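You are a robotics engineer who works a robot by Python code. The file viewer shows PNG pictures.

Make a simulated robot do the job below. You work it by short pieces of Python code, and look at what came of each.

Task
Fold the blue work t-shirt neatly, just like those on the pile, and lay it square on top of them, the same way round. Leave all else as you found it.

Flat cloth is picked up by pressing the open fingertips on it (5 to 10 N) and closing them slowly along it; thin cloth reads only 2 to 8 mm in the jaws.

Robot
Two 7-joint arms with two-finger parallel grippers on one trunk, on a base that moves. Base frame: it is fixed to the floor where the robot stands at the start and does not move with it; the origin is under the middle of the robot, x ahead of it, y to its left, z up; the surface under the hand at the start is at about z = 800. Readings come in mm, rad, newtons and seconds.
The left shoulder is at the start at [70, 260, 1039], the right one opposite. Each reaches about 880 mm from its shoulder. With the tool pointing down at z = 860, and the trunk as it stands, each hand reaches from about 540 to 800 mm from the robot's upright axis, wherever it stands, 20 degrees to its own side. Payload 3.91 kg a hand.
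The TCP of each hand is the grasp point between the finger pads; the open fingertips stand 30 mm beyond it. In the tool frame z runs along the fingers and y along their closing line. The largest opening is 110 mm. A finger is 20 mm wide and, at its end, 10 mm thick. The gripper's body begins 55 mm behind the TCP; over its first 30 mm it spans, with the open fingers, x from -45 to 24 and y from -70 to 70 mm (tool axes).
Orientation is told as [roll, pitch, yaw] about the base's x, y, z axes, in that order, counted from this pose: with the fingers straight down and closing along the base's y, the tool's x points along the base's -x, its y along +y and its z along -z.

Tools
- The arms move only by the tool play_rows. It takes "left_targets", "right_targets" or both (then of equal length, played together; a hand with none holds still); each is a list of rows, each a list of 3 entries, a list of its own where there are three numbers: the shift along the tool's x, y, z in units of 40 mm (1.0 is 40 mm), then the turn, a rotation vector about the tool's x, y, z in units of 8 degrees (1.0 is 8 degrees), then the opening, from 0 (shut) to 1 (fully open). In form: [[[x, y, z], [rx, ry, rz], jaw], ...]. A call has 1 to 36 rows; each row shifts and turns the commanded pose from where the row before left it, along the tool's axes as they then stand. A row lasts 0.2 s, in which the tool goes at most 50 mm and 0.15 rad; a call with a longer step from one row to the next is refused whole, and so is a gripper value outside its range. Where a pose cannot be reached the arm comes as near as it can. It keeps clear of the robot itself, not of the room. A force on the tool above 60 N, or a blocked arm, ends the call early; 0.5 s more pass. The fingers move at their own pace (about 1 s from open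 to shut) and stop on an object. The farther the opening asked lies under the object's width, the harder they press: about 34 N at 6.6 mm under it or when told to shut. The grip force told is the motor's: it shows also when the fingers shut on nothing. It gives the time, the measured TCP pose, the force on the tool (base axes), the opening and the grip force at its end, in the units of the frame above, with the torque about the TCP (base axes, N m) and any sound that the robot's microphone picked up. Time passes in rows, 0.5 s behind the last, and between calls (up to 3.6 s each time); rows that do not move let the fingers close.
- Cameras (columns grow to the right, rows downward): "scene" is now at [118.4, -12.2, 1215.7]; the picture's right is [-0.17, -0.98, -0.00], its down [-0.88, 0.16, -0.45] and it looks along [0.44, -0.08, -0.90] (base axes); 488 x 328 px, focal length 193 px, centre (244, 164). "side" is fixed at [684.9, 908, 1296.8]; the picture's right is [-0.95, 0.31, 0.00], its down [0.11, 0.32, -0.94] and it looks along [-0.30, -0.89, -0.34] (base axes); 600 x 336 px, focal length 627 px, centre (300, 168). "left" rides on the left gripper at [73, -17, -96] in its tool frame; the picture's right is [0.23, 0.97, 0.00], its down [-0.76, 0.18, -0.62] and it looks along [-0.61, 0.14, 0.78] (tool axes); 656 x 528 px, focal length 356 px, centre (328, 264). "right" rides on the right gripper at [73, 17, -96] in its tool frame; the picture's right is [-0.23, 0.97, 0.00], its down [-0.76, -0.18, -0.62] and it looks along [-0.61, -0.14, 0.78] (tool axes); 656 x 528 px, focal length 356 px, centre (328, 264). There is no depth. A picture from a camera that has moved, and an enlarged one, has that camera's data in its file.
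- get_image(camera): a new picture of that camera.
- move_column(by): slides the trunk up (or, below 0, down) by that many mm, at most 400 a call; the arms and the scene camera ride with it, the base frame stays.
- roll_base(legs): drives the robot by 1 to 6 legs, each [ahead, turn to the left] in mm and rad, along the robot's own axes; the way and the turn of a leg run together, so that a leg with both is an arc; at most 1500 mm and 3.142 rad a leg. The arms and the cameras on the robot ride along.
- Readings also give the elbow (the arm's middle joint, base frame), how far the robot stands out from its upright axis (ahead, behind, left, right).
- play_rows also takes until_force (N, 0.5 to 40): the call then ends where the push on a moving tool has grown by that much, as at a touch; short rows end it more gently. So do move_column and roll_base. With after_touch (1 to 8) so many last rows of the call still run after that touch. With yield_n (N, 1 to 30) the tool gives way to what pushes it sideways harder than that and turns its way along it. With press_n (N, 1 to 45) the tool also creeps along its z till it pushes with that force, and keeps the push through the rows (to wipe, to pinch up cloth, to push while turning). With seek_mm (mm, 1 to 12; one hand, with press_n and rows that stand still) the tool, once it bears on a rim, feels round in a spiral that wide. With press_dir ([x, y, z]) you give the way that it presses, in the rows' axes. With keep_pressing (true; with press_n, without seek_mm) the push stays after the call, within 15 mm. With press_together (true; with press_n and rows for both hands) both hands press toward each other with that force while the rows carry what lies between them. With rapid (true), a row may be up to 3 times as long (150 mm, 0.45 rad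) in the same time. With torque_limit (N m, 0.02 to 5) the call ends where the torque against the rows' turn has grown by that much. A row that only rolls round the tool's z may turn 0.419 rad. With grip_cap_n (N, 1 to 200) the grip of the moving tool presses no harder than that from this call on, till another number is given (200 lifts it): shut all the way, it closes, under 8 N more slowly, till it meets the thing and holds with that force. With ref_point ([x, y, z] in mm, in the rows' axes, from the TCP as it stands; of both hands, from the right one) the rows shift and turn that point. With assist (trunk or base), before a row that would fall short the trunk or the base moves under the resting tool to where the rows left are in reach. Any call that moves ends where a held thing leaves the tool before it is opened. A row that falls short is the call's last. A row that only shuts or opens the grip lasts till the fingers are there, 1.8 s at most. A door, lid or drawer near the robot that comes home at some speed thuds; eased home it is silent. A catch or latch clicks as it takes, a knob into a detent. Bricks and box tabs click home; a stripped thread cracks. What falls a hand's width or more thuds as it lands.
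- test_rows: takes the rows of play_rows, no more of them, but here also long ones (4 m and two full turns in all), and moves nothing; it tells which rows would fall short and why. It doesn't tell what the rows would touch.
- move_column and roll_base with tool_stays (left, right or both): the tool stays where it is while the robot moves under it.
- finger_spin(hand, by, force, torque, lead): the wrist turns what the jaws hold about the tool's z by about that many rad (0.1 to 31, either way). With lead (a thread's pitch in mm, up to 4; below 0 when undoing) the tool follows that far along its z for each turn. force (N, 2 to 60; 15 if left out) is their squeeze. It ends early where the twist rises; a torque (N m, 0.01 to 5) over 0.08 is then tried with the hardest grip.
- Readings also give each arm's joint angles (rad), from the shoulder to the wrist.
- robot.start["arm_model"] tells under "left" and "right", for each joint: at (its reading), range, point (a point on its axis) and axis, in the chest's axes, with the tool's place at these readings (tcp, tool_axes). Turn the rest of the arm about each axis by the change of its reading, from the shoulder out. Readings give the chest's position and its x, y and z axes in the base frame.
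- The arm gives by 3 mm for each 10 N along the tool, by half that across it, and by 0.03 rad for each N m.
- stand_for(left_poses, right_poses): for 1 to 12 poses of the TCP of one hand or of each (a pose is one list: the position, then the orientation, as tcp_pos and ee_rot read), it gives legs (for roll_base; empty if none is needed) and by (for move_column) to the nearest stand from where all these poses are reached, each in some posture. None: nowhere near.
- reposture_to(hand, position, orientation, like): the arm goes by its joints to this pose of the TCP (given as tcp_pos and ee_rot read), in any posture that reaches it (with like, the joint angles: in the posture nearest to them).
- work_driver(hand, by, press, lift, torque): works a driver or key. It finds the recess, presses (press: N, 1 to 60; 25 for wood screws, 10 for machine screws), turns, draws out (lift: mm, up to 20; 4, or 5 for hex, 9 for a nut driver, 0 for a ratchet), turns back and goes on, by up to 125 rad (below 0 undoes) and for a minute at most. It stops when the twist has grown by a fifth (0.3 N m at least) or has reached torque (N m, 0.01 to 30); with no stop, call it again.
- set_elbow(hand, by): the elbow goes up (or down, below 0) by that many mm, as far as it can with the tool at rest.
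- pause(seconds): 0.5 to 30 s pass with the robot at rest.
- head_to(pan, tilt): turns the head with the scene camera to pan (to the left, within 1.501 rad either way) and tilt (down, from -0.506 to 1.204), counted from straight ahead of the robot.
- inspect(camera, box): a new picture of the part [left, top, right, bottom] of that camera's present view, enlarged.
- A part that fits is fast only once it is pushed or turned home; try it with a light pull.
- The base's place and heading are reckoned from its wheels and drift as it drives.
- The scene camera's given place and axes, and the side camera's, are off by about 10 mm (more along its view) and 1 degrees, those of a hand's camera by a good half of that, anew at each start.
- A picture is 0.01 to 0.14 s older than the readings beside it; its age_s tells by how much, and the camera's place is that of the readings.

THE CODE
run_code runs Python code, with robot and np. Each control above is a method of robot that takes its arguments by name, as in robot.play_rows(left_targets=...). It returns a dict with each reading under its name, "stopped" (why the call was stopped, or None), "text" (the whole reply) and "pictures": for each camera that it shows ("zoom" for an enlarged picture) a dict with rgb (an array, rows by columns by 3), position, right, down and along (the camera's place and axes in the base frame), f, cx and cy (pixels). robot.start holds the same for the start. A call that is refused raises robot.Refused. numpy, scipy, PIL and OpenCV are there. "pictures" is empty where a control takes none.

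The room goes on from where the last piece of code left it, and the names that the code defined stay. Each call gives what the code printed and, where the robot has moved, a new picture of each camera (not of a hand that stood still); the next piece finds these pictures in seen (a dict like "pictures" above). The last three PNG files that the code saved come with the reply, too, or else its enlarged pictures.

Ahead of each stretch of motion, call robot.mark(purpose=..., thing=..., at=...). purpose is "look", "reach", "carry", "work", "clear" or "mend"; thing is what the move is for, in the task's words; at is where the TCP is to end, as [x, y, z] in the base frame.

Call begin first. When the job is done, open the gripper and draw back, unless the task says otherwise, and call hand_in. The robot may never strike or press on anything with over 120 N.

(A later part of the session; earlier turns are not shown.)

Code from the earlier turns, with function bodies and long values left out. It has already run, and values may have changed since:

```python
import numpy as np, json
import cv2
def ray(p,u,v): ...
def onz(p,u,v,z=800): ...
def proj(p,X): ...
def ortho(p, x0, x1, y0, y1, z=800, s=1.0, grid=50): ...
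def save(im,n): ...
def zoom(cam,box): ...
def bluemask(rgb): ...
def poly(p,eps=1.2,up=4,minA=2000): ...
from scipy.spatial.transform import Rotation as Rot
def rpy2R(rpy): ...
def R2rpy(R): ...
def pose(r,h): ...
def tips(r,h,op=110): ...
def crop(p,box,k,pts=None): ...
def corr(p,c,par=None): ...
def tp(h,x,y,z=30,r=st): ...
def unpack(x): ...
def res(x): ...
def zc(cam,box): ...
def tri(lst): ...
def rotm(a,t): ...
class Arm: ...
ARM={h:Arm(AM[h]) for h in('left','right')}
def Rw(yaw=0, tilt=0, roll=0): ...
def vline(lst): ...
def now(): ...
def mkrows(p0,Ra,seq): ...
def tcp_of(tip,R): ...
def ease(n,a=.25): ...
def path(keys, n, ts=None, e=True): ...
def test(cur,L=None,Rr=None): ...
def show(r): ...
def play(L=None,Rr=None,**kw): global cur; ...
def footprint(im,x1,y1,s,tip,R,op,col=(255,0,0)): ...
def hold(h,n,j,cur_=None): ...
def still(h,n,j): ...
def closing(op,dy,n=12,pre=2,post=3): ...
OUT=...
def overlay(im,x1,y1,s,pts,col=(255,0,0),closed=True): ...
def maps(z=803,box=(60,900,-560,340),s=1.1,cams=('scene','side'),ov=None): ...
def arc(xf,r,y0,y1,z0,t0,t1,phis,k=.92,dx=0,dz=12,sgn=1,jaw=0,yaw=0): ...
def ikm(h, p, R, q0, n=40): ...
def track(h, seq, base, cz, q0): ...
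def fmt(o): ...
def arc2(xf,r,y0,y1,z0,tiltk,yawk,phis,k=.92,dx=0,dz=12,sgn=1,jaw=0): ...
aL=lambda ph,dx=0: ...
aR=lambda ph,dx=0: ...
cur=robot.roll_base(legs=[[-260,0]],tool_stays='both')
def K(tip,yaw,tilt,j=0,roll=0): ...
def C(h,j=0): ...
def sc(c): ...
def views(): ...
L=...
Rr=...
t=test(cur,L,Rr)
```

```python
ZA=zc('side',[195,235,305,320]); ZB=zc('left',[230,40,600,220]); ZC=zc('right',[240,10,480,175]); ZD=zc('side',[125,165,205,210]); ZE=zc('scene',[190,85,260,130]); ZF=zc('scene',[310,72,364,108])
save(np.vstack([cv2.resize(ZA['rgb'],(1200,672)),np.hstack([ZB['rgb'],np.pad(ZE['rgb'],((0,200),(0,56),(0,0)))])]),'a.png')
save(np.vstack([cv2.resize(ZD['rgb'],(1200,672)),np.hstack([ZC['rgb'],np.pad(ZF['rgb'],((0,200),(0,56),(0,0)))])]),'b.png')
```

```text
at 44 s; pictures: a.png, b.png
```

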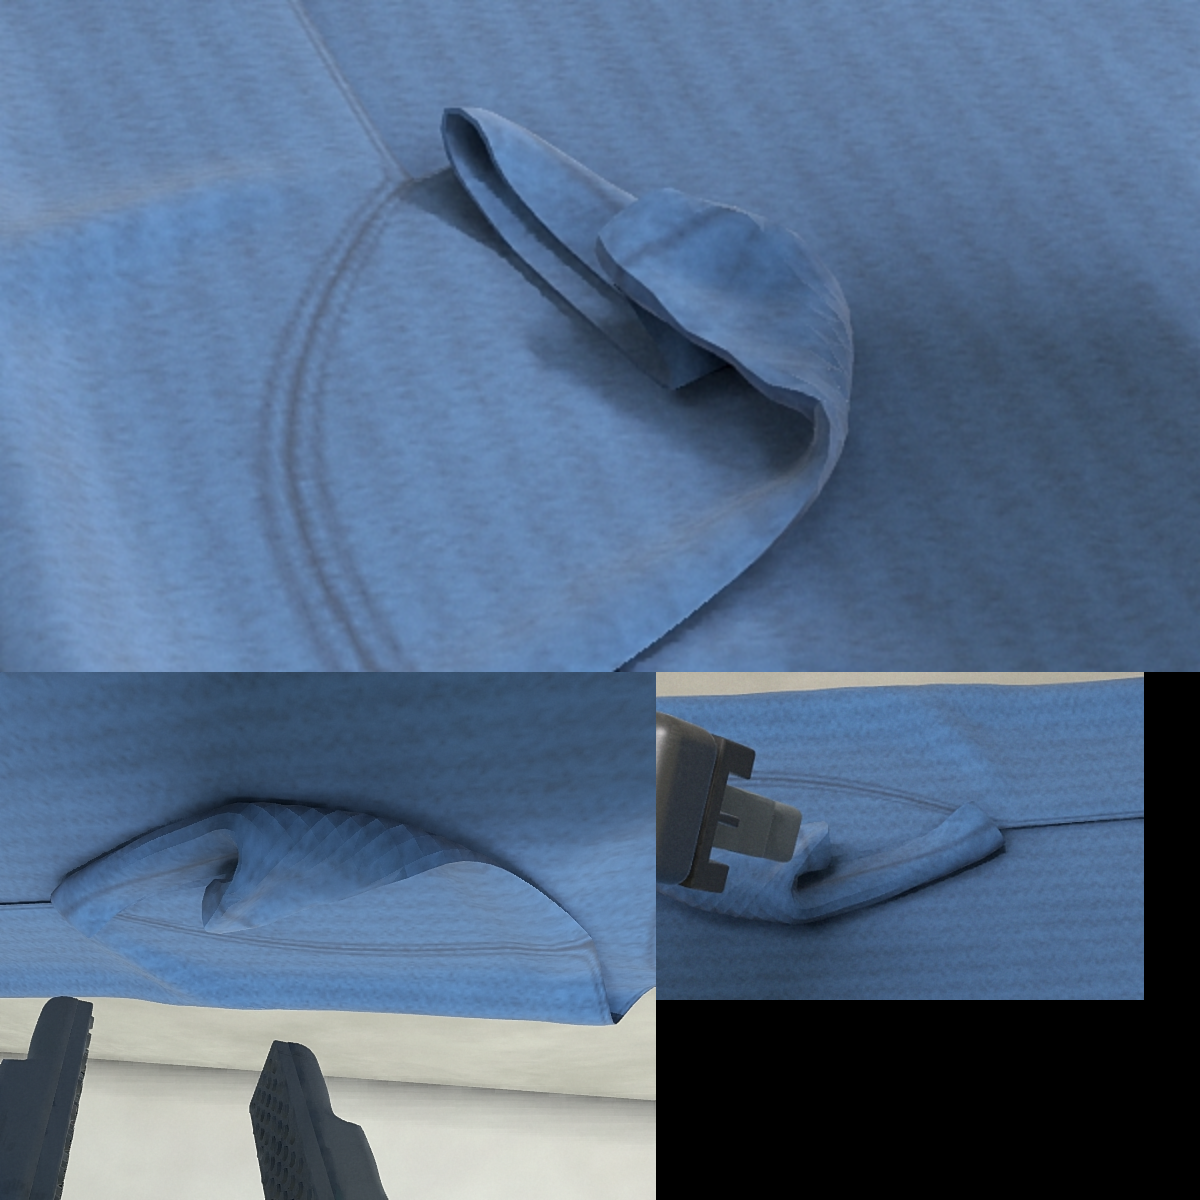

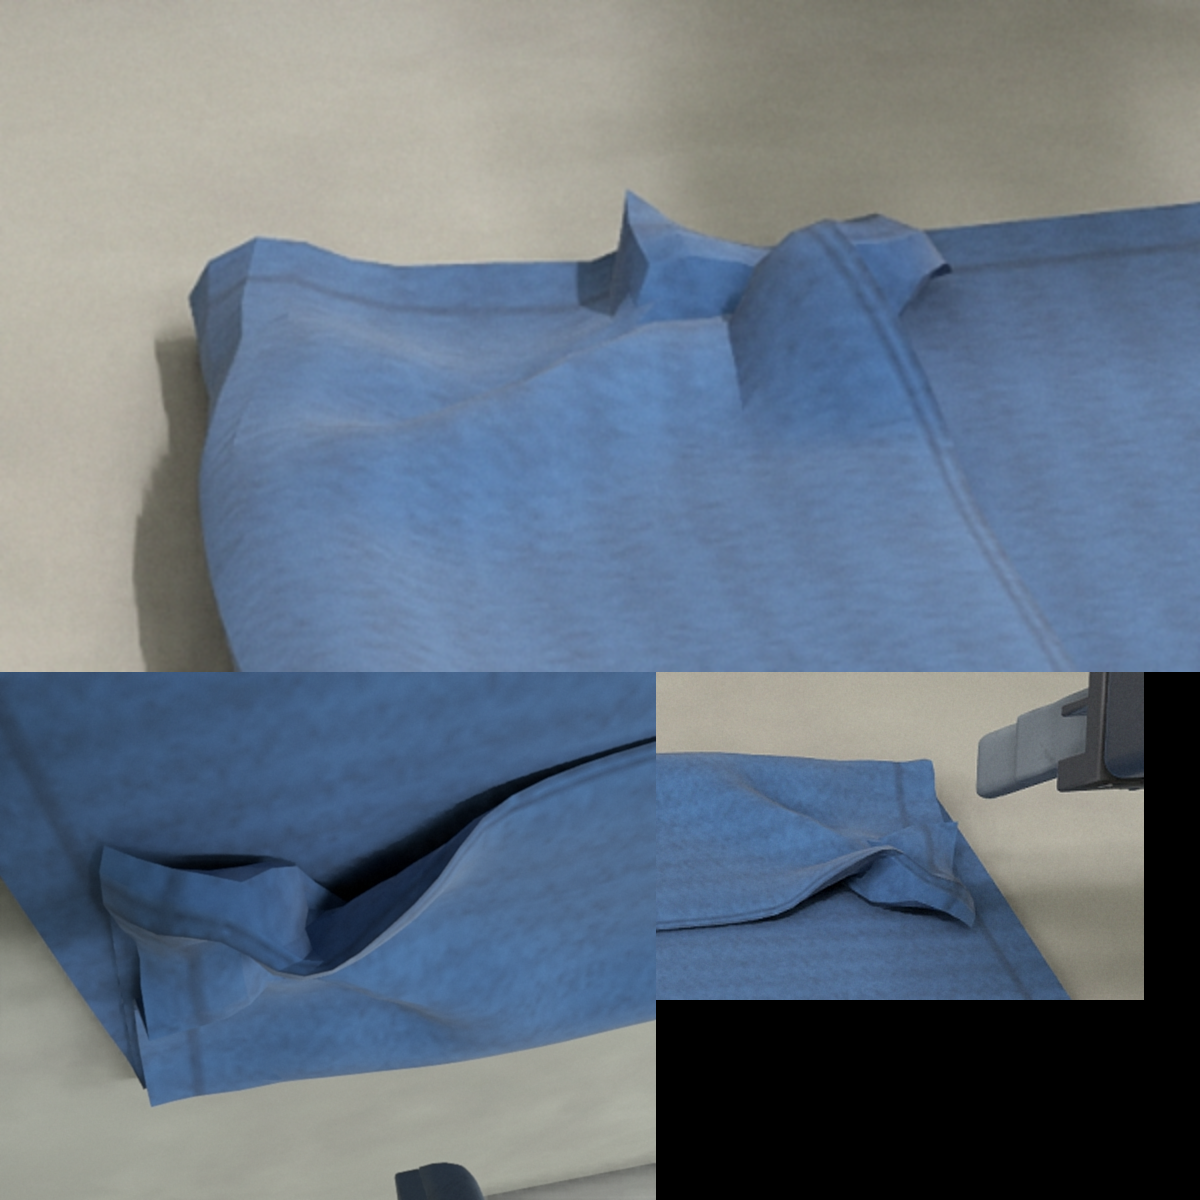

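```python
print('tip',tri([(ZA,600/2,245/2),(ZB,215,259),(ZE,172,150)]))
print('low corner',tri([(ZA,447/2,112/2),(ZE,309,131)]))
print('armpit',tri([(ZA,405/2,180/2),(ZB,52,229),(ZE,346,156)]))
print('inner corner',tri([(ZA,675/2,388/2),(ZB,235,205)]))
print('shoulder seam',tri([(ZB,592,270),(sc('side'),90+ (600/1000*332-61),150+552/560*186)]))
print('hem tip',tri([(ZD,948/2,270/2),(ZC,105,173),(ZF,316,254)]))
print('hem peak',tri([(ZD,628/2,190/2),(ZC,148,366),(ZF,302,150)]))
print('hem pleat',tri([(ZD,828/2,222/2),(ZC,300,303),(ZF,232,176)]))
print('hem crease',tri([(ZD,255/2,238/2),(ZC,152,432),(ZF,276,88)]))
a=ortho(sc('left'),380,660,-100,260,z=812,s=2.5,grid=20); save(a,'a.png')
a=ortho(sc('right'),440,660,-480,-260,z=812,s=3,grid=20); save(a,'b.png')
```

```text
tip (array([472.8,  40.7, 832.6]), [array([-2.7, -8.5]), array([ 7.3, -4.8]), array([2.2, 2.5])])
low corner (array([488. , -24.6, 829.6]), [array([0.5, 0.7]), array([ 0.3, -0.7])])
armpit (array([491.7, -46.8, 808.6]), [array([  3. , -10.1]), array([14.7, -3. ]), array([8.6, 2.3])])
inner corner (array([462.9,  50.3, 809.3]), [array([ -9.2, -20.8]), array([ 13.6, -22. ])])
shoulder seam (array([539.4, 179. , 807.4]), [array([ 2.7, -2.8]), array([-0.6, -0.8])])
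hem tip (array([ 495.8, -425.7,  807.8]), [array([-2.9, -2.2]), array([ 5. , -3.2]), array([2. , 1.8])])
hem peak (array([ 541.8, -431.7,  823.5]), [array([-3.2, -2.4]), array([ 5.3, -1.5]), array([2.5, 2.6])])
hem pleat (array([ 518.6, -393.3,  829.1]), [array([-6.8, -1.9]), array([13.4, -4.8]), array([6.9, 3.1])])
hem crease (array([ 595.3, -443.8,  817.4]), [array([-2.7, -1.8]), array([3.7, 1. ]), array([1.6, 3.4])])
at 44 s; pictures: a.png, b.png
```

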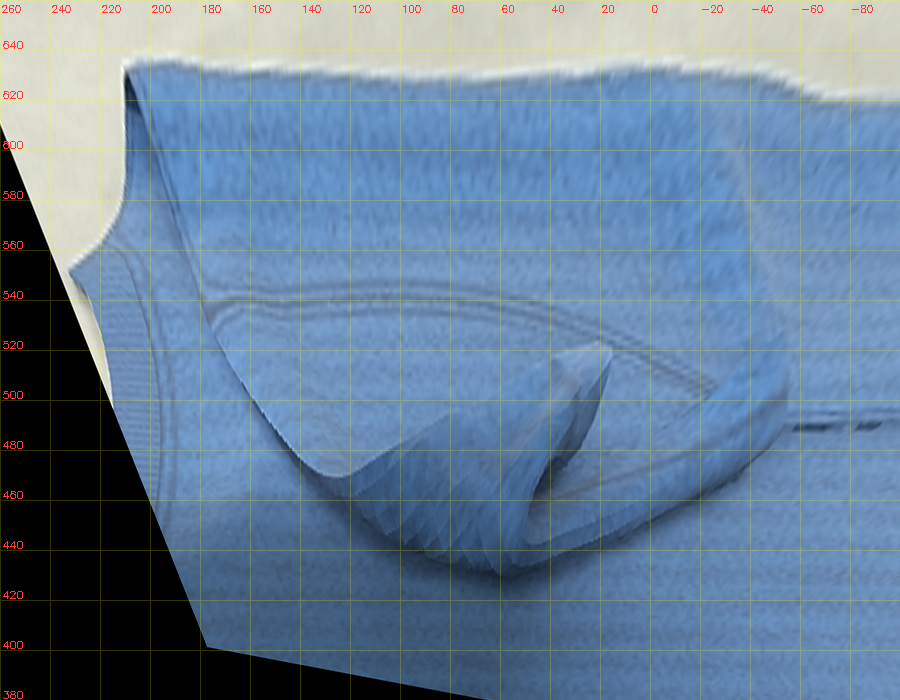

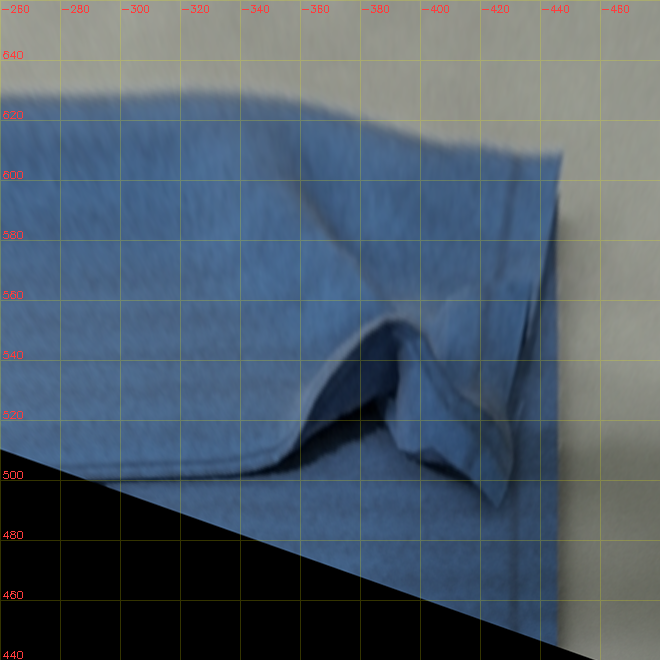

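```python
L=path([C('left',40),K([465,45,893],-22,28,46),K([512,30,850],-18,18,46),K([514,28,820],-18,16,46)],9)
Rr=path([C('right',40),K([495,-390,872],0,28,68),K([506,-380,842],0,14,68),K([507,-380,815],0,10,68)],9)
SW=path([L[-1],K([480,28,818],-18,14,46),K([430,30,817],-20,12,46),K([378,34,816],-22,12,46)],9)
t=test(cur,L+SW,Rr+[Rr[-1]]*9);print(t)
if t.startswith('every'):
    robot.mark(purpose='work',thing='smooth the curled sleeve end and hem corner of the blue t-shirt',at=L[-1][0].tolist())
    play(L,Rr)
    a=footprint(ortho(sc('right'),440,660,-480,-260,z=812,s=3,grid=20),660,-260,3,[507,-380,0],Rw(0,0),68); save(a,'b.png')
```

```text
every row is in reach
t 46.6 stopped None base [-185.8, -1.7, -0.009] chest [-188.7, 0.9, 1039.8]
left tip [514.3  27.4 820.7] tcp_pos=[506.3, 29.9, 849.5] ee_rot=[0.003, -0.283, -0.319] contact_force=[0.0, -0.5, -0.1] opening=45.5 grasp_force=0.1 q [1.794, -0.072, -1.897, 0.852, -1.222, 0.223, 2.239] elbow [250.0, 203.0, 1113.0]
right tip [ 507.2 -380.6  814.5] tcp_pos=[502.0, -380.5, 844.0] ee_rot=[-0.003, -0.175, 0.002] contact_force=[0.0, 0.1, 0.3] opening=68.1 grasp_force=0.2 q [1.895, 0.468, -2.206, 0.988, -1.154, 0.414, 2.129] elbow [216.0, -410.0, 1134.0]
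  > left joints allow a turn about the tool's z of: [5.76, -1.047]
  > right joints allow a turn about the tool's z of: [1.047, -5.236]
at 47 s; pictures: scene, right, left, side, b.png
```

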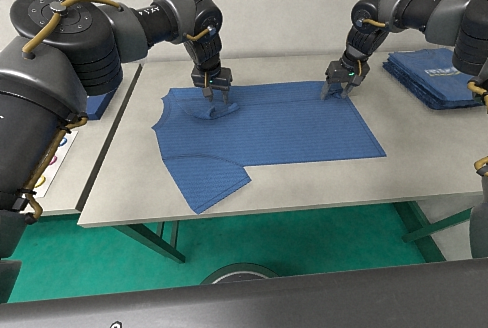

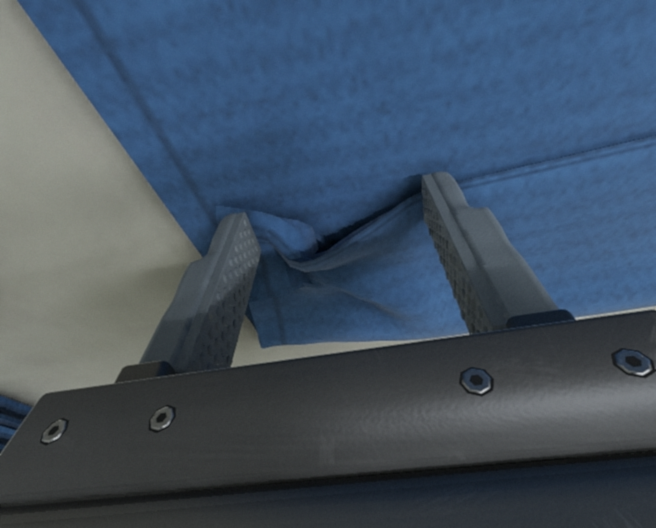

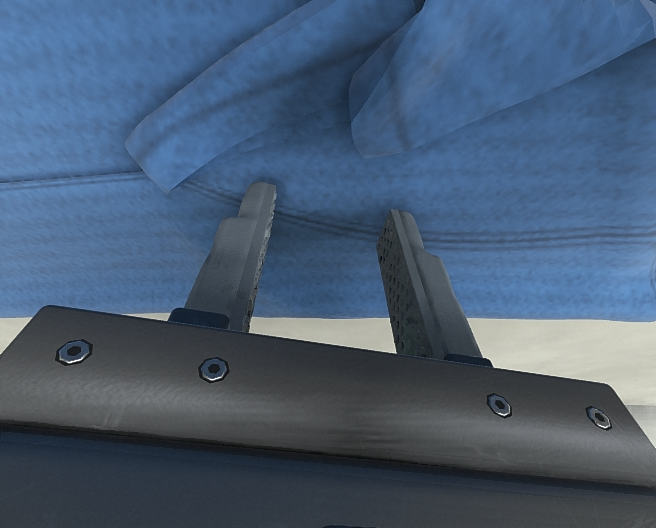

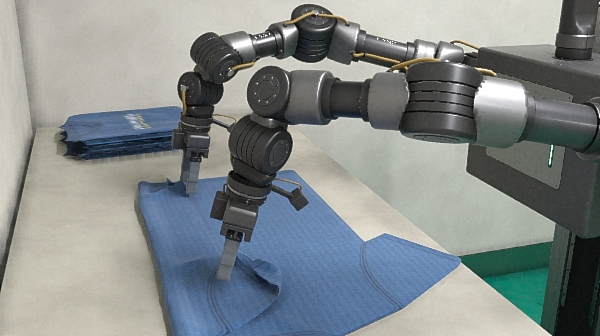

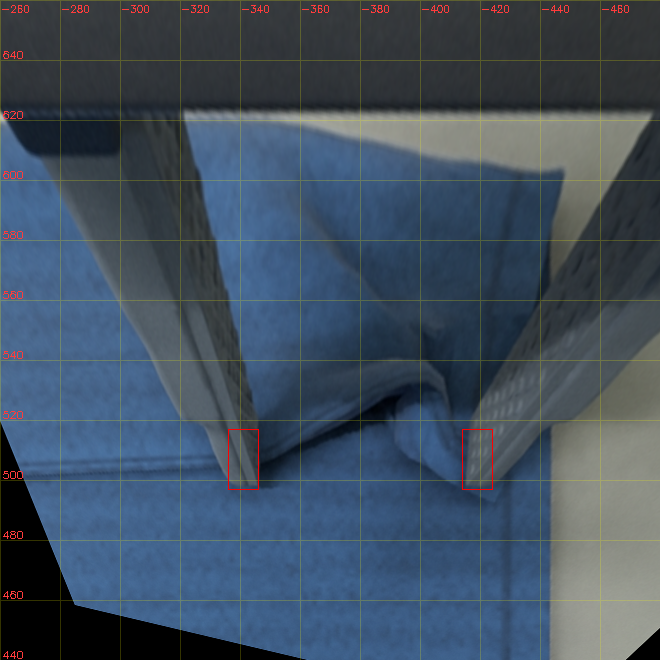

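```python
rows=[[[-4/40,0,3/40],[0,0,0],68/110]]+[[[0,0,0],[0,0,0],68/110]]*7+[[[0,-2/40,0],[0,0,0],(68+4*(i+1))/110] for i in range(5)]+[[[0,0,0],[0,0,0],88/110]]*2
cur=robot.play_rows(right_targets=rows,press_n=3,keep_pressing=True); show(cur)
SW=path([C('left',46),K([480,28,818],-18,14,46),K([430,30,817],-20,12,46),K([378,34,816],-22,12,46)],10)
play(SW,None); views()
```

```text
t 49.9 stopped None base [-185.8, -1.7, -0.009] chest [-188.8, 1.4, 1039.8]
left tip [514.2  27.9 821. ] tcp_pos=[506.2, 30.5, 849.8] ee_rot=[0.002, -0.285, -0.319] contact_force=[0.1, -0.4, -0.3] opening=45.5 grasp_force=0.0 q [1.794, -0.072, -1.897, 0.853, -1.222, 0.222, 2.239] elbow [250.0, 203.0, 1114.0]
right tip [ 512.7 -390.1  805.1] tcp_pos=[507.5, -389.9, 834.6] ee_rot=[-0.007, -0.174, 0.003] contact_force=[0.1, 1.1, 2.5] opening=88.1 grasp_force=0.0 q [1.868, 0.459, -2.22, 0.929, -1.141, 0.429, 2.093] elbow [220.0, -406.0, 1124.0]
  > right joints allow a turn about the tool's z of: [1.222, -5.236]
t 52.3 stopped None base [-185.8, -1.7, -0.009] chest [-188.9, 1.4, 1040.3]
left tip [377.5  34.  816.6] tcp_pos=[371.7, 36.3, 845.9] ee_rot=[0.0, -0.209, -0.382] contact_force=[0.0, -0.7, 0.0] opening=45.5 grasp_force=0.1 q [1.88, 0.126, -1.834, 1.607, -1.243, 0.11, 2.69] elbow [246.0, 277.0, 1148.0]
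right tip [ 512.6 -390.1  805. ] tcp_pos=[507.4, -389.9, 834.5] ee_rot=[-0.007, -0.174, 0.003] contact_force=[0.2, 0.8, 3.2] opening=88.1 grasp_force=0.1 q [1.866, 0.457, -2.22, 0.929, -1.14, 0.429, 2.093] elbow [220.0, -406.0, 1125.0]
  > left joints allow a turn about the tool's z of: [5.934, -0.349]
at 52 s; pictures: scene, right, left, side, a.png, b.png, c.png
```

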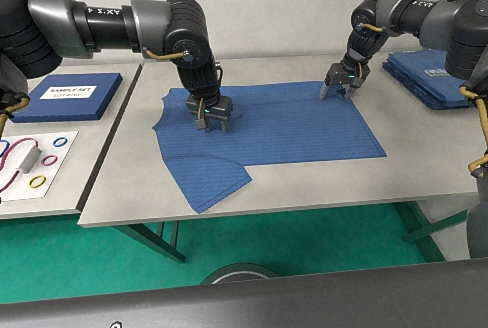

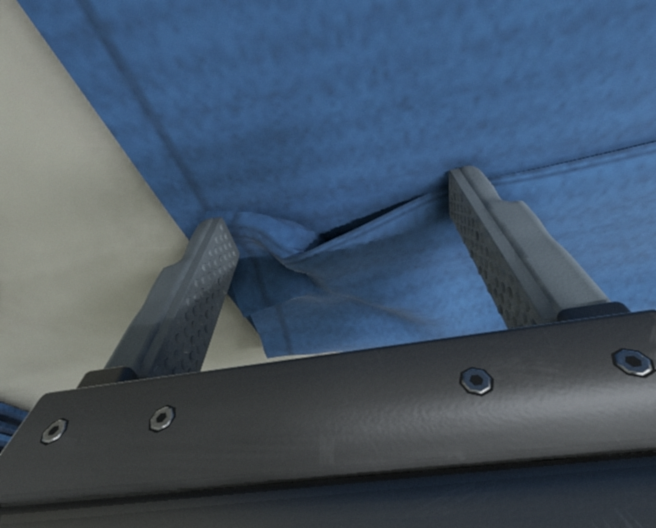

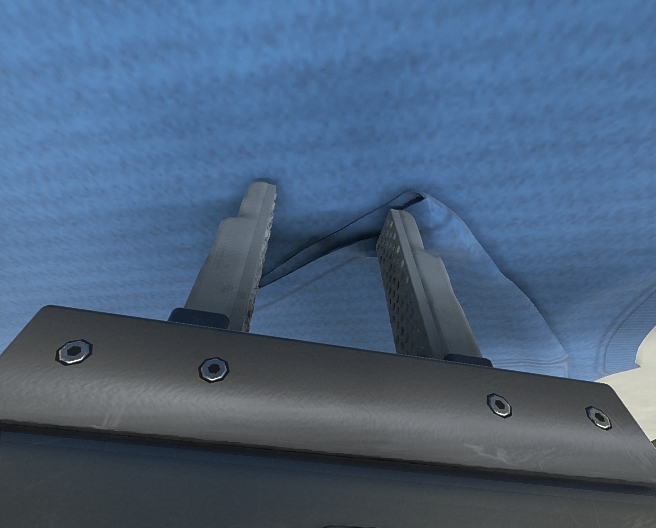

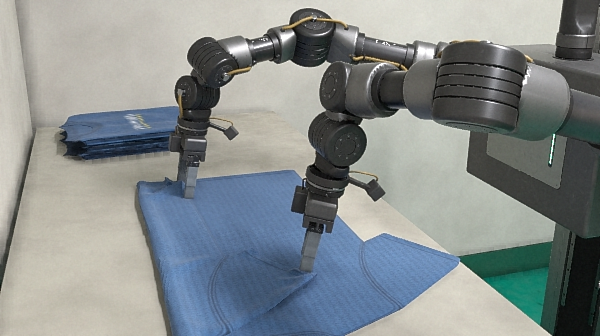

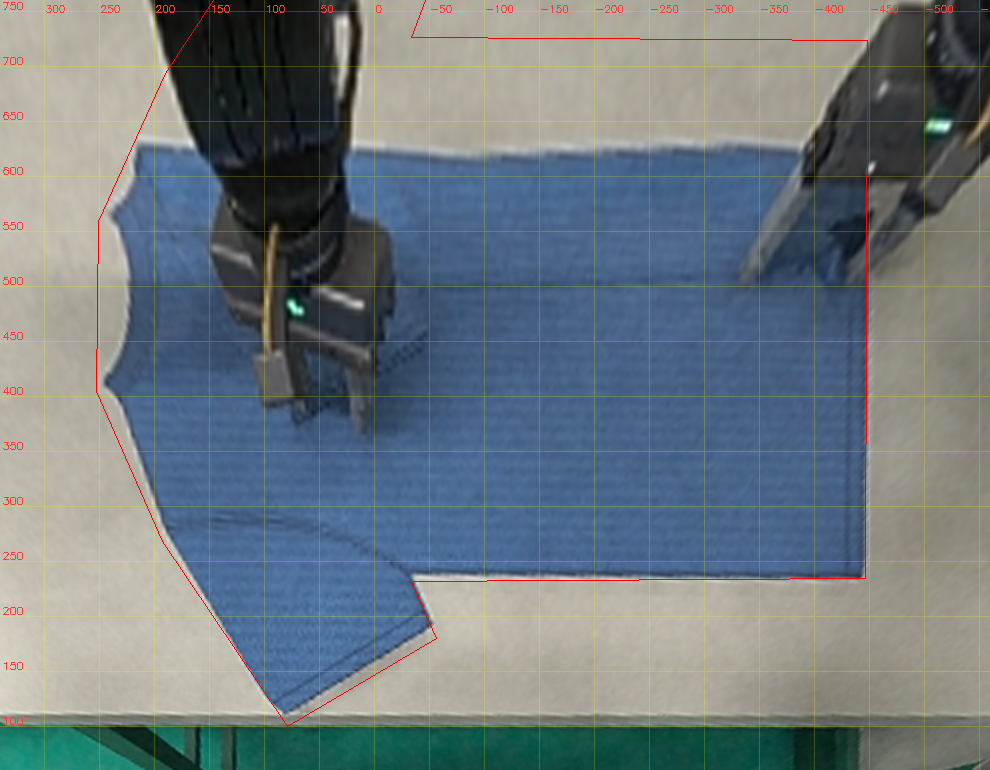

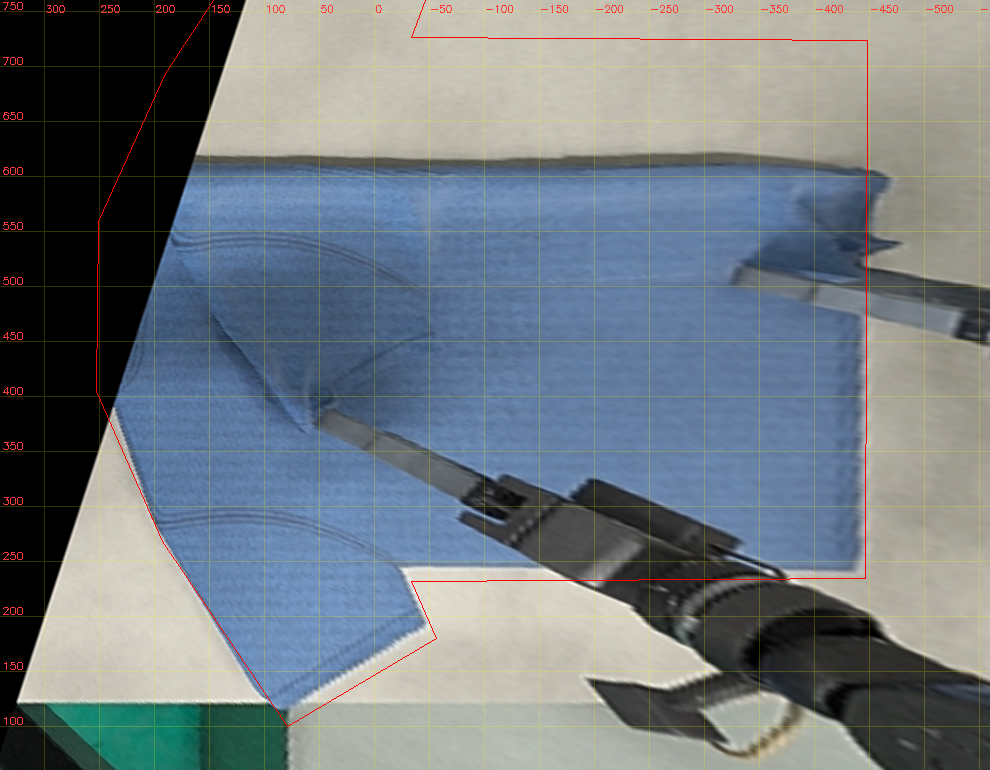

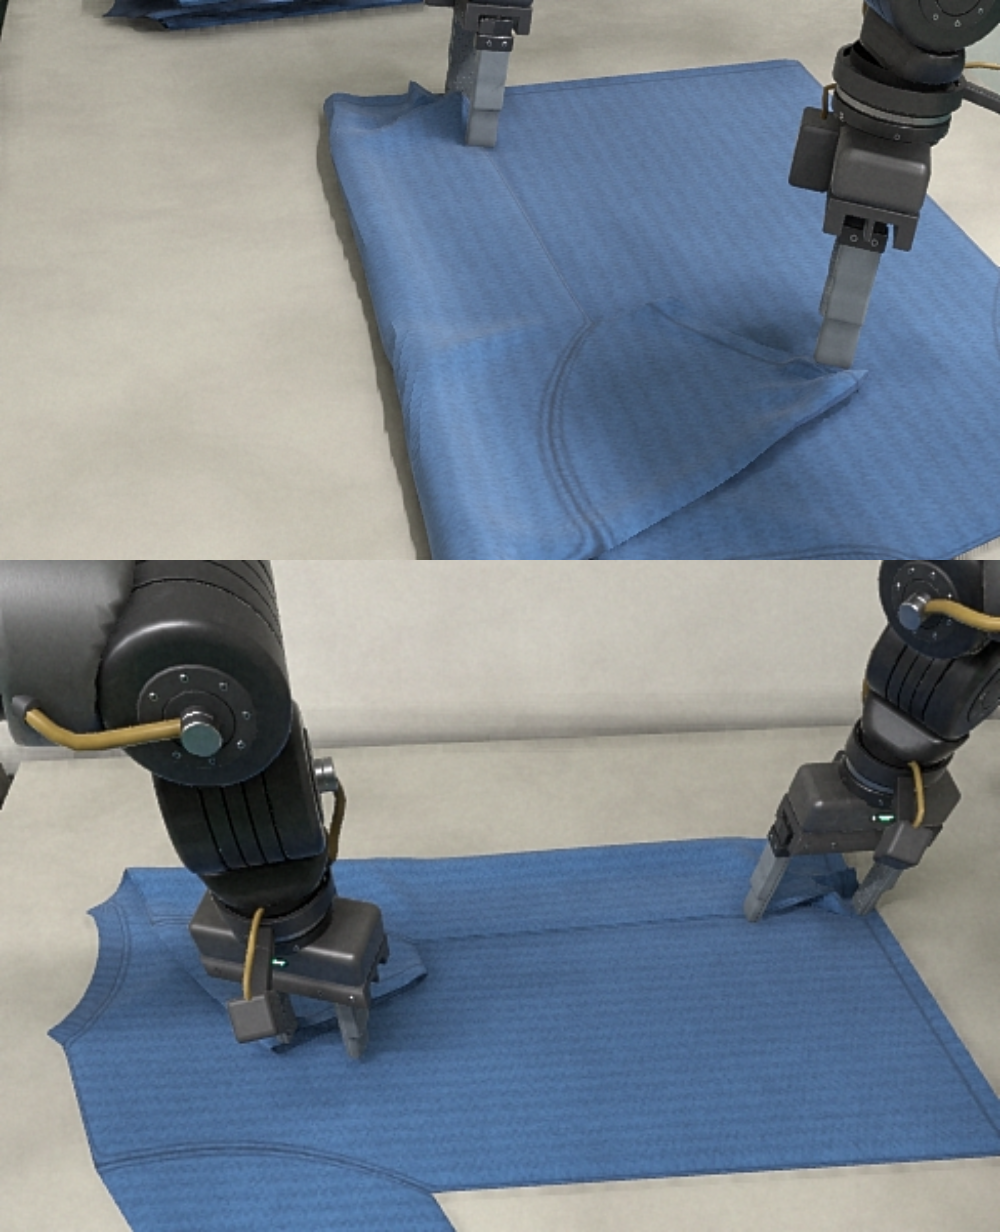

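```python
def sh(seq,dx,dy=0,dz=0): return [(p+np.array([dx,dy,dz]),R,j) for p,R,j in seq]
def emu(stages,b0):
    # stages: list of (base x, Lkeys, Rkeys); hands stay while the base moves between the stages
    L=[];Rr=[]
    for bx,a,b in stages:
        L+=sh(a,b0-bx);Rr+=sh(b,b0-bx)
    return L,Rr
b0=-188.8
for X1,X2,X3,te in((-430,-220,-30,-28),(-430,-200,-10,-35),(-430,-200,10,-40)):
    Lk=[K([152,80,812],-12,55),K([250,80,915],-15,45),K([349,80,992],-20,30)]
    Rk=[K([253,-410,811],0,48),K([300,-400,858],0,38),K([345,-400,890],0,25)]
    Lk2=[Lk[-1],K([400,80,958],-20,18),K([450,80,915],-20,5)]
    Rk2=[Rk[-1],K([370,-400,878],0,10),K([392,-400,860],0,-2)]
    Lk3=[Lk2[-1],K([495,80,870],-20,te/2),K([540,80,828],-15,te)]
    Rk3=[Rk2[-1],K([412,-400,842],0,te/2),K([430,-400,824],0,te)]
    L,Rr=emu([(X1,Lk,Rk),(X2,Lk2,Rk2),(X3,Lk3,Rk3)],b0)
    L=path([C('left')]+L,27,e=False);Rr=path([C('right')]+Rr,27,e=False)
    print(X1,X2,X3,te,test(cur,L,Rr))
    print(fmt(track('left',L[2::3],(b0,0,0),1039,cur['left_joint angles'])))
    print(fmt(track('right',Rr[2::3],(b0,0,0),1039,cur['right_joint angles'])))
```

```text
-430 -220 -30 -28 left hand would fall short: row 3, 26, 27 (row 3: joint 5, 7 at its end (1 is at the shoulder); short by 5.0 mm and 0.192 rad; the last pose is in reach with the trunk moved by 150.0 mm; with assist the robot looks for a place from which the rows are in reach)
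-0.257  0.357  0.352  0.197  0.397  0.253  0.127  0.313 -0.323
 0.735  0.575  0.405  0.335  0.285  0.195  0.185  0.165  0.053
-430 -200 -10 -35 left hand would fall short: row 3, 26, 27 (row 3: joint 5, 7 at its end (1 is at the shoulder); short by 5.0 mm and 0.192 rad; the last pose is in reach with the trunk moved by 200.0 mm; with assist the robot looks for a place from which the rows are in reach)
-0.257  0.357  0.352  0.137  0.357  0.313  0.057  0.313 -0.383
 0.735  0.575  0.405  0.325  0.275  0.205  0.175  0.145 -0.013
-430 -200 10 -40 left hand would fall short: row 3, 26, 27 (row 3: joint 5, 7 at its end (1 is at the shoulder); short by 5.0 mm and 0.192 rad; the last pose is in reach with the trunk moved by 200.0 mm; with assist the robot looks for a place from which the rows are in reach)
right hand would fall short: row 27 (row 27: joint 3, 5 at its end (1 is at the shoulder); short by 6.0 mm and 0.052 rad; another posture of the arm reaches the last pose; with assist the robot looks for a place from which the rows are in reach)
-0.257  0.357  0.352  0.137  0.357  0.313 -0.027  0.323 -0.383
 0.735  0.575  0.405  0.325  0.275  0.205  0.165  0.135 -0.053
at 52 s; pictures: scene, side
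```

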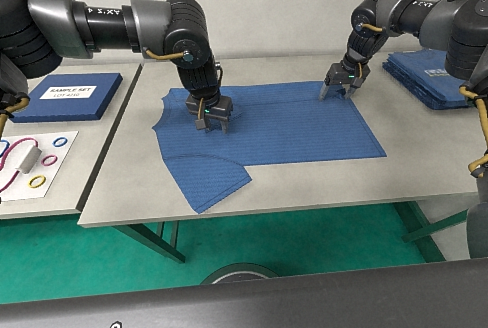

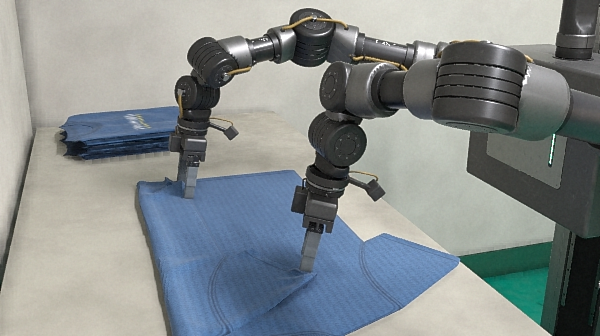

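```python
for cz in (1120,1170,1220):
  for X1,X2,X3,te in((-420,-200,0,-28),(-400,-150,-150,0),(-400,-100,-100,-12)):
    Lk=[K([152,80,812],-12,55),K([250,80,915],-15,45),K([349,80,992],-25,32)]
    Rk=[K([253,-410,811],0,48),K([300,-400,858],0,38),K([345,-400,890],0,25)]
    Lk2=[Lk[-1],K([400,80,958],-25,18),K([450,80,915],-25,5)]
    Rk2=[Rk[-1],K([370,-400,878],0,10),K([392,-400,860],0,-2)]
    Lk3=[Lk2[-1],K([495,80,870],-20,te/2),K([540,80,828],-15,te)]
    Rk3=[Rk2[-1],K([412,-400,842],0,te/2),K([430,-400,824],0,te)]
    L,Rr=emu([(X1,Lk,Rk),(X2,Lk2,Rk2),(X3,Lk3,Rk3)],b0)
    print(cz,X1,X2,X3,te)
    print('  ',fmt(track('left',path([C('left'),L[0]],5)[:-1]+L,(b0,0,0),cz,cur['left_joint angles'])[4:]))
    print('  ',fmt(track('right',Rr,(b0,0,0),cz,cur['right_joint angles'])))
```

```text
1120 -420 -200 0 -28
    0.085  0.397  0.532  0.177  0.407  0.373  0.067  0.327 -0.093
    0.794  0.655  0.495  0.385  0.345  0.275  0.225  0.215  0.155
1120 -400 -150 -150 0
   -0.377  0.317  0.555 -0.037  0.277  0.423  0.423  0.333 -0.023
    0.724  0.645  0.495  0.294  0.315  0.285  0.285  0.305  0.325
1120 -400 -100 -100 -12
   -0.377  0.317  0.555 -0.167  0.117  0.367  0.367  0.323 -0.193
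    0.724  0.645  0.495  0.114  0.285  0.275  0.275  0.265  0.235
1170 -420 -200 0 -28
    0.514  0.487  0.552  0.187  0.417  0.395  0.077  0.337 -0.123
    0.864  0.725  0.545  0.445  0.385  0.315  0.265  0.255  0.195
1170 -400 -150 -150 0
    0.464  0.407  0.575 -0.047  0.287  0.435  0.435  0.332 -0.073
    0.794  0.725  0.545  0.324  0.365  0.325  0.325  0.345  0.365
1170 -400 -100 -100 -12
    0.464  0.407  0.575 -0.177  0.117  0.377  0.377  0.343 -0.233
    0.794  0.725  0.545  0.144  0.335  0.315  0.315  0.305  0.275
1220 -420 -200 0 -28
    0.624  0.412  0.292 -0.116 -0.126 -0.036 -0.446 -0.426 -0.276
    0.964  0.805  0.595  0.515  0.435  0.355  0.315  0.295  0.225
1220 -400 -150 -150 0
    0.584  0.342  0.212 -0.206 -0.226 -0.156 -0.156  0.036  0.232
    0.884  0.805  0.595  0.374  0.415  0.365  0.365  0.395  0.405
1220 -400 -100 -100 -12
    0.584  0.342  0.212 -0.286 -0.316 -0.266 -0.266 -0.156  0.116
    0.884  0.805  0.595  0.214  0.385  0.355  0.355  0.345  0.315
at 52 s; pictures: none, as the robot has not moved
```

```python
Sx=sc('scene')
a=ortho(Sx,-100,1000,-1200,700,z=0,s=.55,grid=100); save(a,'a.png')
save(cv2.resize(zoom('scene',[60,170,488,310])['rgb'],None,fx=2,fy=2),'b.png')
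qL0=np.array([1.88,0.126,-1.834,1.607,-1.243,0.11,2.69]);qR0=np.array([1.868,0.459,-2.22,0.929,-1.141,0.429,2.093])
def seed(h,k,base,cz):
    # walk from a known posture to pose k
    A=ARM[h];q=qL0 if h=='left' else qR0
    x,R,_,_=A.fk(q);B=Rot.from_euler('z',base[2],degrees=True).as_matrix()
    k0=(B@x+[base[0],base[1],cz],B@R,0)
    return track(h,path([k0,k],6,e=False),base,cz,q)[-1][2]
def scan(h,keys,base,cz,i0):
    q=seed(h,keys[i0],base,cz)
    return track(h,keys[:i0][::-1],base,cz,q)[::-1]+track(h,keys[i0:],base,cz,q)
ys=list(range(-500,301,100))
print(' '*30,' '.join(f'{x:6d}' for x in ys))
for base in[(-50,-110,0),(0,-110,-20),(-50,0,-20),(0,50,-30),(0,150,-35),(-50,-110,15)]:
  for cz in (1170,):
    for yl,yr in((-90,90),(0,0)):
        print(f'{str(base):18s} L yaw{yl:4d}   ',fmt(scan('left',[K([575,y,820],yl,0) for y in ys],base,cz,5)))
        print(f'{str(base):18s} R yaw{yr:4d}   ',fmt(scan('right',[K([385,y,820],yr,0) for y in ys],base,cz,2)))
```

```text
-500   -400   -300   -200   -100      0    100    200    300
(-50, -110, 0)     L yaw -90      X      X      X    -0.233  0.172  0.395  0.395  0.375  0.355
(-50, -110, 0)     R yaw  90     0.335  0.385  0.414  0.453  0.322  0.092 -0.242 -0.633   X   
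(-50, -110, 0)     L yaw   0      X      X      X    -0.233  0.172  0.347  0.385  0.375  0.355
(-50, -110, 0)     R yaw   0     0.335  0.117 -0.127 -0.257 -0.267 -0.167 -0.242 -0.957   X   
(0, -110, -20)     L yaw -90      X    -0.303  0.252  0.425  0.415  0.385  0.355  0.305  0.245
(0, -110, -20)     R yaw  90     0.405  0.433  0.442  0.232 -0.002 -0.282 -0.702   X      X   
(0, -110, -20)     L yaw   0      X    -0.397  0.087 -0.037 -0.067  0.017  0.167  0.305  0.245
(0, -110, -20)     R yaw   0     0.405  0.207  0.017 -0.097 -0.097 -0.282 -0.702   X      X   
(-50, 0, -20)      L yaw -90      X      X      X     0.102  0.395  0.405  0.395  0.365  0.325
(-50, 0, -20)      R yaw  90     0.385  0.415  0.435  0.432  0.222 -0.012 -0.322 -0.722   X   
(-50, 0, -20)      L yaw   0      X      X      X     0.072  0.137  0.107  0.157  0.277  0.325
(-50, 0, -20)      R yaw   0     0.385  0.415  0.337  0.177  0.087 -0.012 -0.322 -0.722   X   
(0, 50, -30)       L yaw -90      X      X    -0.333  0.352  0.415  0.405  0.375  0.325  0.245
(0, 50, -30)       R yaw  90     0.385  0.415  0.443  0.392  0.202 -0.022 -0.292 -0.672   X   
(0, 50, -30)       L yaw   0      X      X    -0.487  0.037 -0.137 -0.197 -0.157  0.007  0.245
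(0, 50, -30)       R yaw   0     0.385  0.415  0.435  0.257  0.117 -0.022 -0.292 -0.672   X   
(0, 150, -35)      L yaw -90      X      X      X     0.023  0.405  0.415  0.395  0.355  0.285
(0, 150, -35)      R yaw  90     0.305  0.385  0.425  0.445  0.312  0.122 -0.112 -0.392 -0.772
(0, 150, -35)      L yaw   0      X      X      X    -0.107 -0.067 -0.207 -0.257 -0.197 -0.017
(0, 150, -35)      R yaw   0     0.305  0.385  0.425  0.445  0.317  0.122 -0.112 -0.392 -0.772
(-50, -110, 15)    L yaw -90      X      X      X      X    -0.573 -0.082  0.142  0.273  0.003
(-50, -110, 15)    R yaw  90     0.185  0.174  0.164  0.274  0.443  0.352  0.132 -0.262   X   
(-50, -110, 15)    L yaw   0      X      X      X      X    -0.573 -0.082  0.142  0.273  0.003
(-50, -110, 15)    R yaw   0     0.185  0.027 -0.307 -0.527 -0.547 -0.457 -0.247 -0.282   X
at 52 s; pictures: a.png, b.png
```

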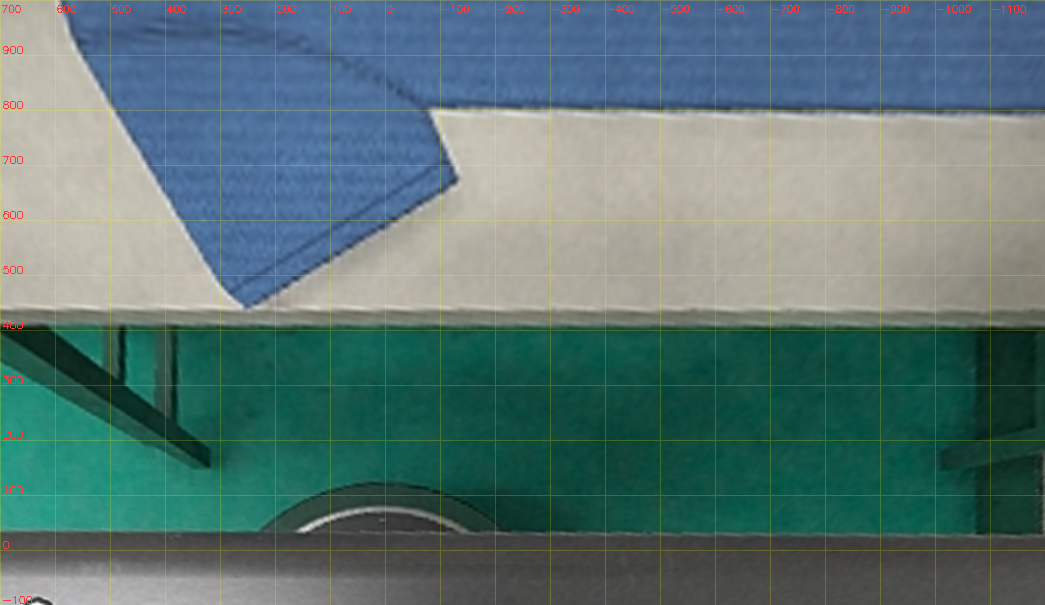

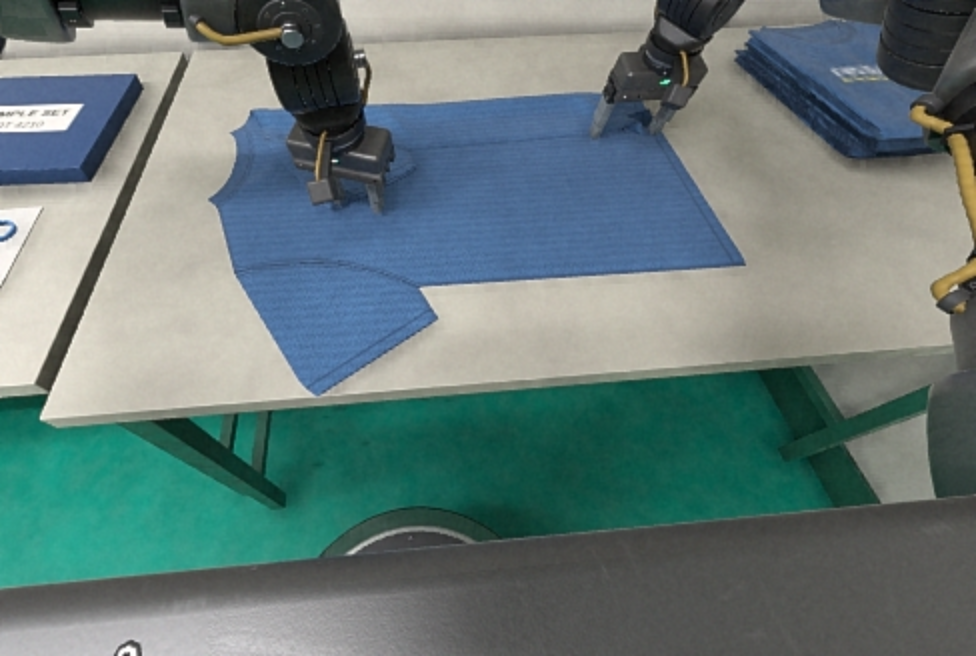

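```python
cz=1170
for B3,te,ye in(((-10,-25,-15),-28,0),((0,-30,-18),-32,0),((0,-30,-18),-32,-10),((10,-30,-18),-38,-5)):
    B1=(-420,0,0);B2=(-200,0,0)
    Lk=[K([152,80,812],-12,55),K([250,80,915],-15,45),K([349,80,992],-22,32)]
    Rk=[K([253,-410,811],0,48),K([300,-400,858],0,38),K([345,-400,890],0,25)]
    Lk2=[Lk[-1],K([400,80,958],-22,15),K([450,80,915],-22,-2)]
    Rk2=[Rk[-1],K([370,-400,878],0,10),K([392,-400,860],0,-2)]
    Lk3=[Lk2[-1],K([495,80,870],-15,te/2),K([540,80,828],ye,te)]
    Rk3=[Rk2[-1],K([412,-400,842],0,te/2),K([430,-400,824],0,te)]
    bs=[B1]*3+[B2]*3+[B3]*3
    print(B3,te,ye)
    print('  ',fmt(track('left',Lk+Lk2+Lk3,bs,cz,seed('left',Lk[0],B1,cz))))
    print('  ',fmt(track('right',Rk+Rk2+Rk3,bs,cz,seed('right',Rk[0],B1,cz))))
L=path([C('left',46),K([385,78,850-130+130],-12,55,48)],8)
```

```text
(-10, -25, -15) -28 0
    0.514  0.487  0.542  0.117  0.387  0.262 -0.067  0.157  0.285
    0.864  0.725  0.545  0.445  0.385  0.315  0.375  0.325  0.153
(0, -30, -18) -32 0
    0.514  0.487  0.542  0.117  0.387  0.262 -0.147  0.127  0.275
    0.864  0.725  0.545  0.445  0.385  0.315  0.377  0.313  0.053
(0, -30, -18) -32 -10
    0.514  0.487  0.542  0.117  0.387  0.262 -0.147  0.127  0.233
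    0.864  0.725  0.545  0.445  0.385  0.315  0.377  0.313  0.053
(10, -30, -18) -38 -5
    0.514  0.487  0.542  0.117  0.387  0.262 -0.167  0.127  0.203
    0.864  0.725  0.545  0.445  0.385  0.315  0.357  0.293 -0.233
at 52 s; pictures: none, as the robot has not moved
```

```python
robot.mark(purpose='reach',thing='near sleeve and near hem corner of the blue t-shirt',at=K([152,80,812],-12,55)[0].tolist())
cur=robot.move_column(by=130); 
cur=robot.roll_base(legs=[[-232,0]]); show(cur)
L=path([C('left',46),K([142,60,890],-18,38,46),K([148,77,838],-12,55,46)],9)
Rr=path([C('right',88),K([262,-403,885],0,32,55),K([248,-412,840],0,47,40)],9)
t=test(cur,L,Rr);print(t)
if t.startswith('every'):
    play(L,Rr)
    a=footprint(ortho(sc('left'),90,250,-20,160,z=802,s=3,grid=20),250,160,3,[146,77,0],Rw(-12,0),46)
    b=footprint(ortho(sc('right'),180,340,-500,-320,z=802,s=3,grid=20),340,-320,3,[246,-412,0],Rw(0,0),40)
    save(np.hstack([a,b]),'a.png')
    a=ortho(sc('scene'),60,760,-560,340,z=806,s=1.1); overlay(a,760,340,1.1,OUT); save(a,'b.png')
```

```text
t 56.6 stopped None base [-421.3, 0.8, 0.001] chest [-422.8, 3.5, 1170.4]
left tip [144.1  36.2 947.1] tcp_pos=[138.3, 38.5, 976.4] ee_rot=[0.002, -0.209, -0.38] contact_force=[0.0, -0.3, 0.2] opening=45.5 grasp_force=0.1 q [1.885, 0.122, -1.845, 1.606, -1.232, 0.117, 2.691] elbow [13.0, 278.0, 1280.0]
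right tip [ 279.4 -387.4  934.6] tcp_pos=[274.1, -387.3, 964.1] ee_rot=[-0.005, -0.176, 0.003] contact_force=[-0.2, -0.1, 0.1] opening=88.1 grasp_force=0.1 q [1.866, 0.459, -2.224, 0.929, -1.134, 0.431, 2.094] elbow [-13.0, -404.0, 1254.0]
every row is in reach
t 58.9 stopped None base [-421.1, 0.8, 0.001] chest [-421.3, 3.4, 1170.6]
left tip [148.7  77.3 837.2] tcp_pos=[124.7, 82.5, 854.5] ee_rot=[-0.003, -0.958, -0.208] contact_force=[-0.2, -0.7, -0.4] opening=45.5 grasp_force=0.1 q [1.45, 0.3, -1.937, 2.03, -1.075, -1.232, 2.93] elbow [16.0, 346.0, 1115.0]
right tip [ 249.  -412.7  839.6] tcp_pos=[227.1, -412.7, 860.1] ee_rot=[0.003, -0.817, -0.005] contact_force=[0.1, 0.2, 0.1] opening=41.1 grasp_force=0.1 q [1.62, 0.974, -2.129, 1.7, -0.358, -0.52, 2.073] elbow [-119.0, -556.0, 1166.0]
  > left joints allow a turn about the tool's z of: [6.283, -3.665]
  > right joints allow a turn about the tool's z of: [1.047, -5.236]
at 59 s; pictures: scene, right, left, side, a.png, b.png
```

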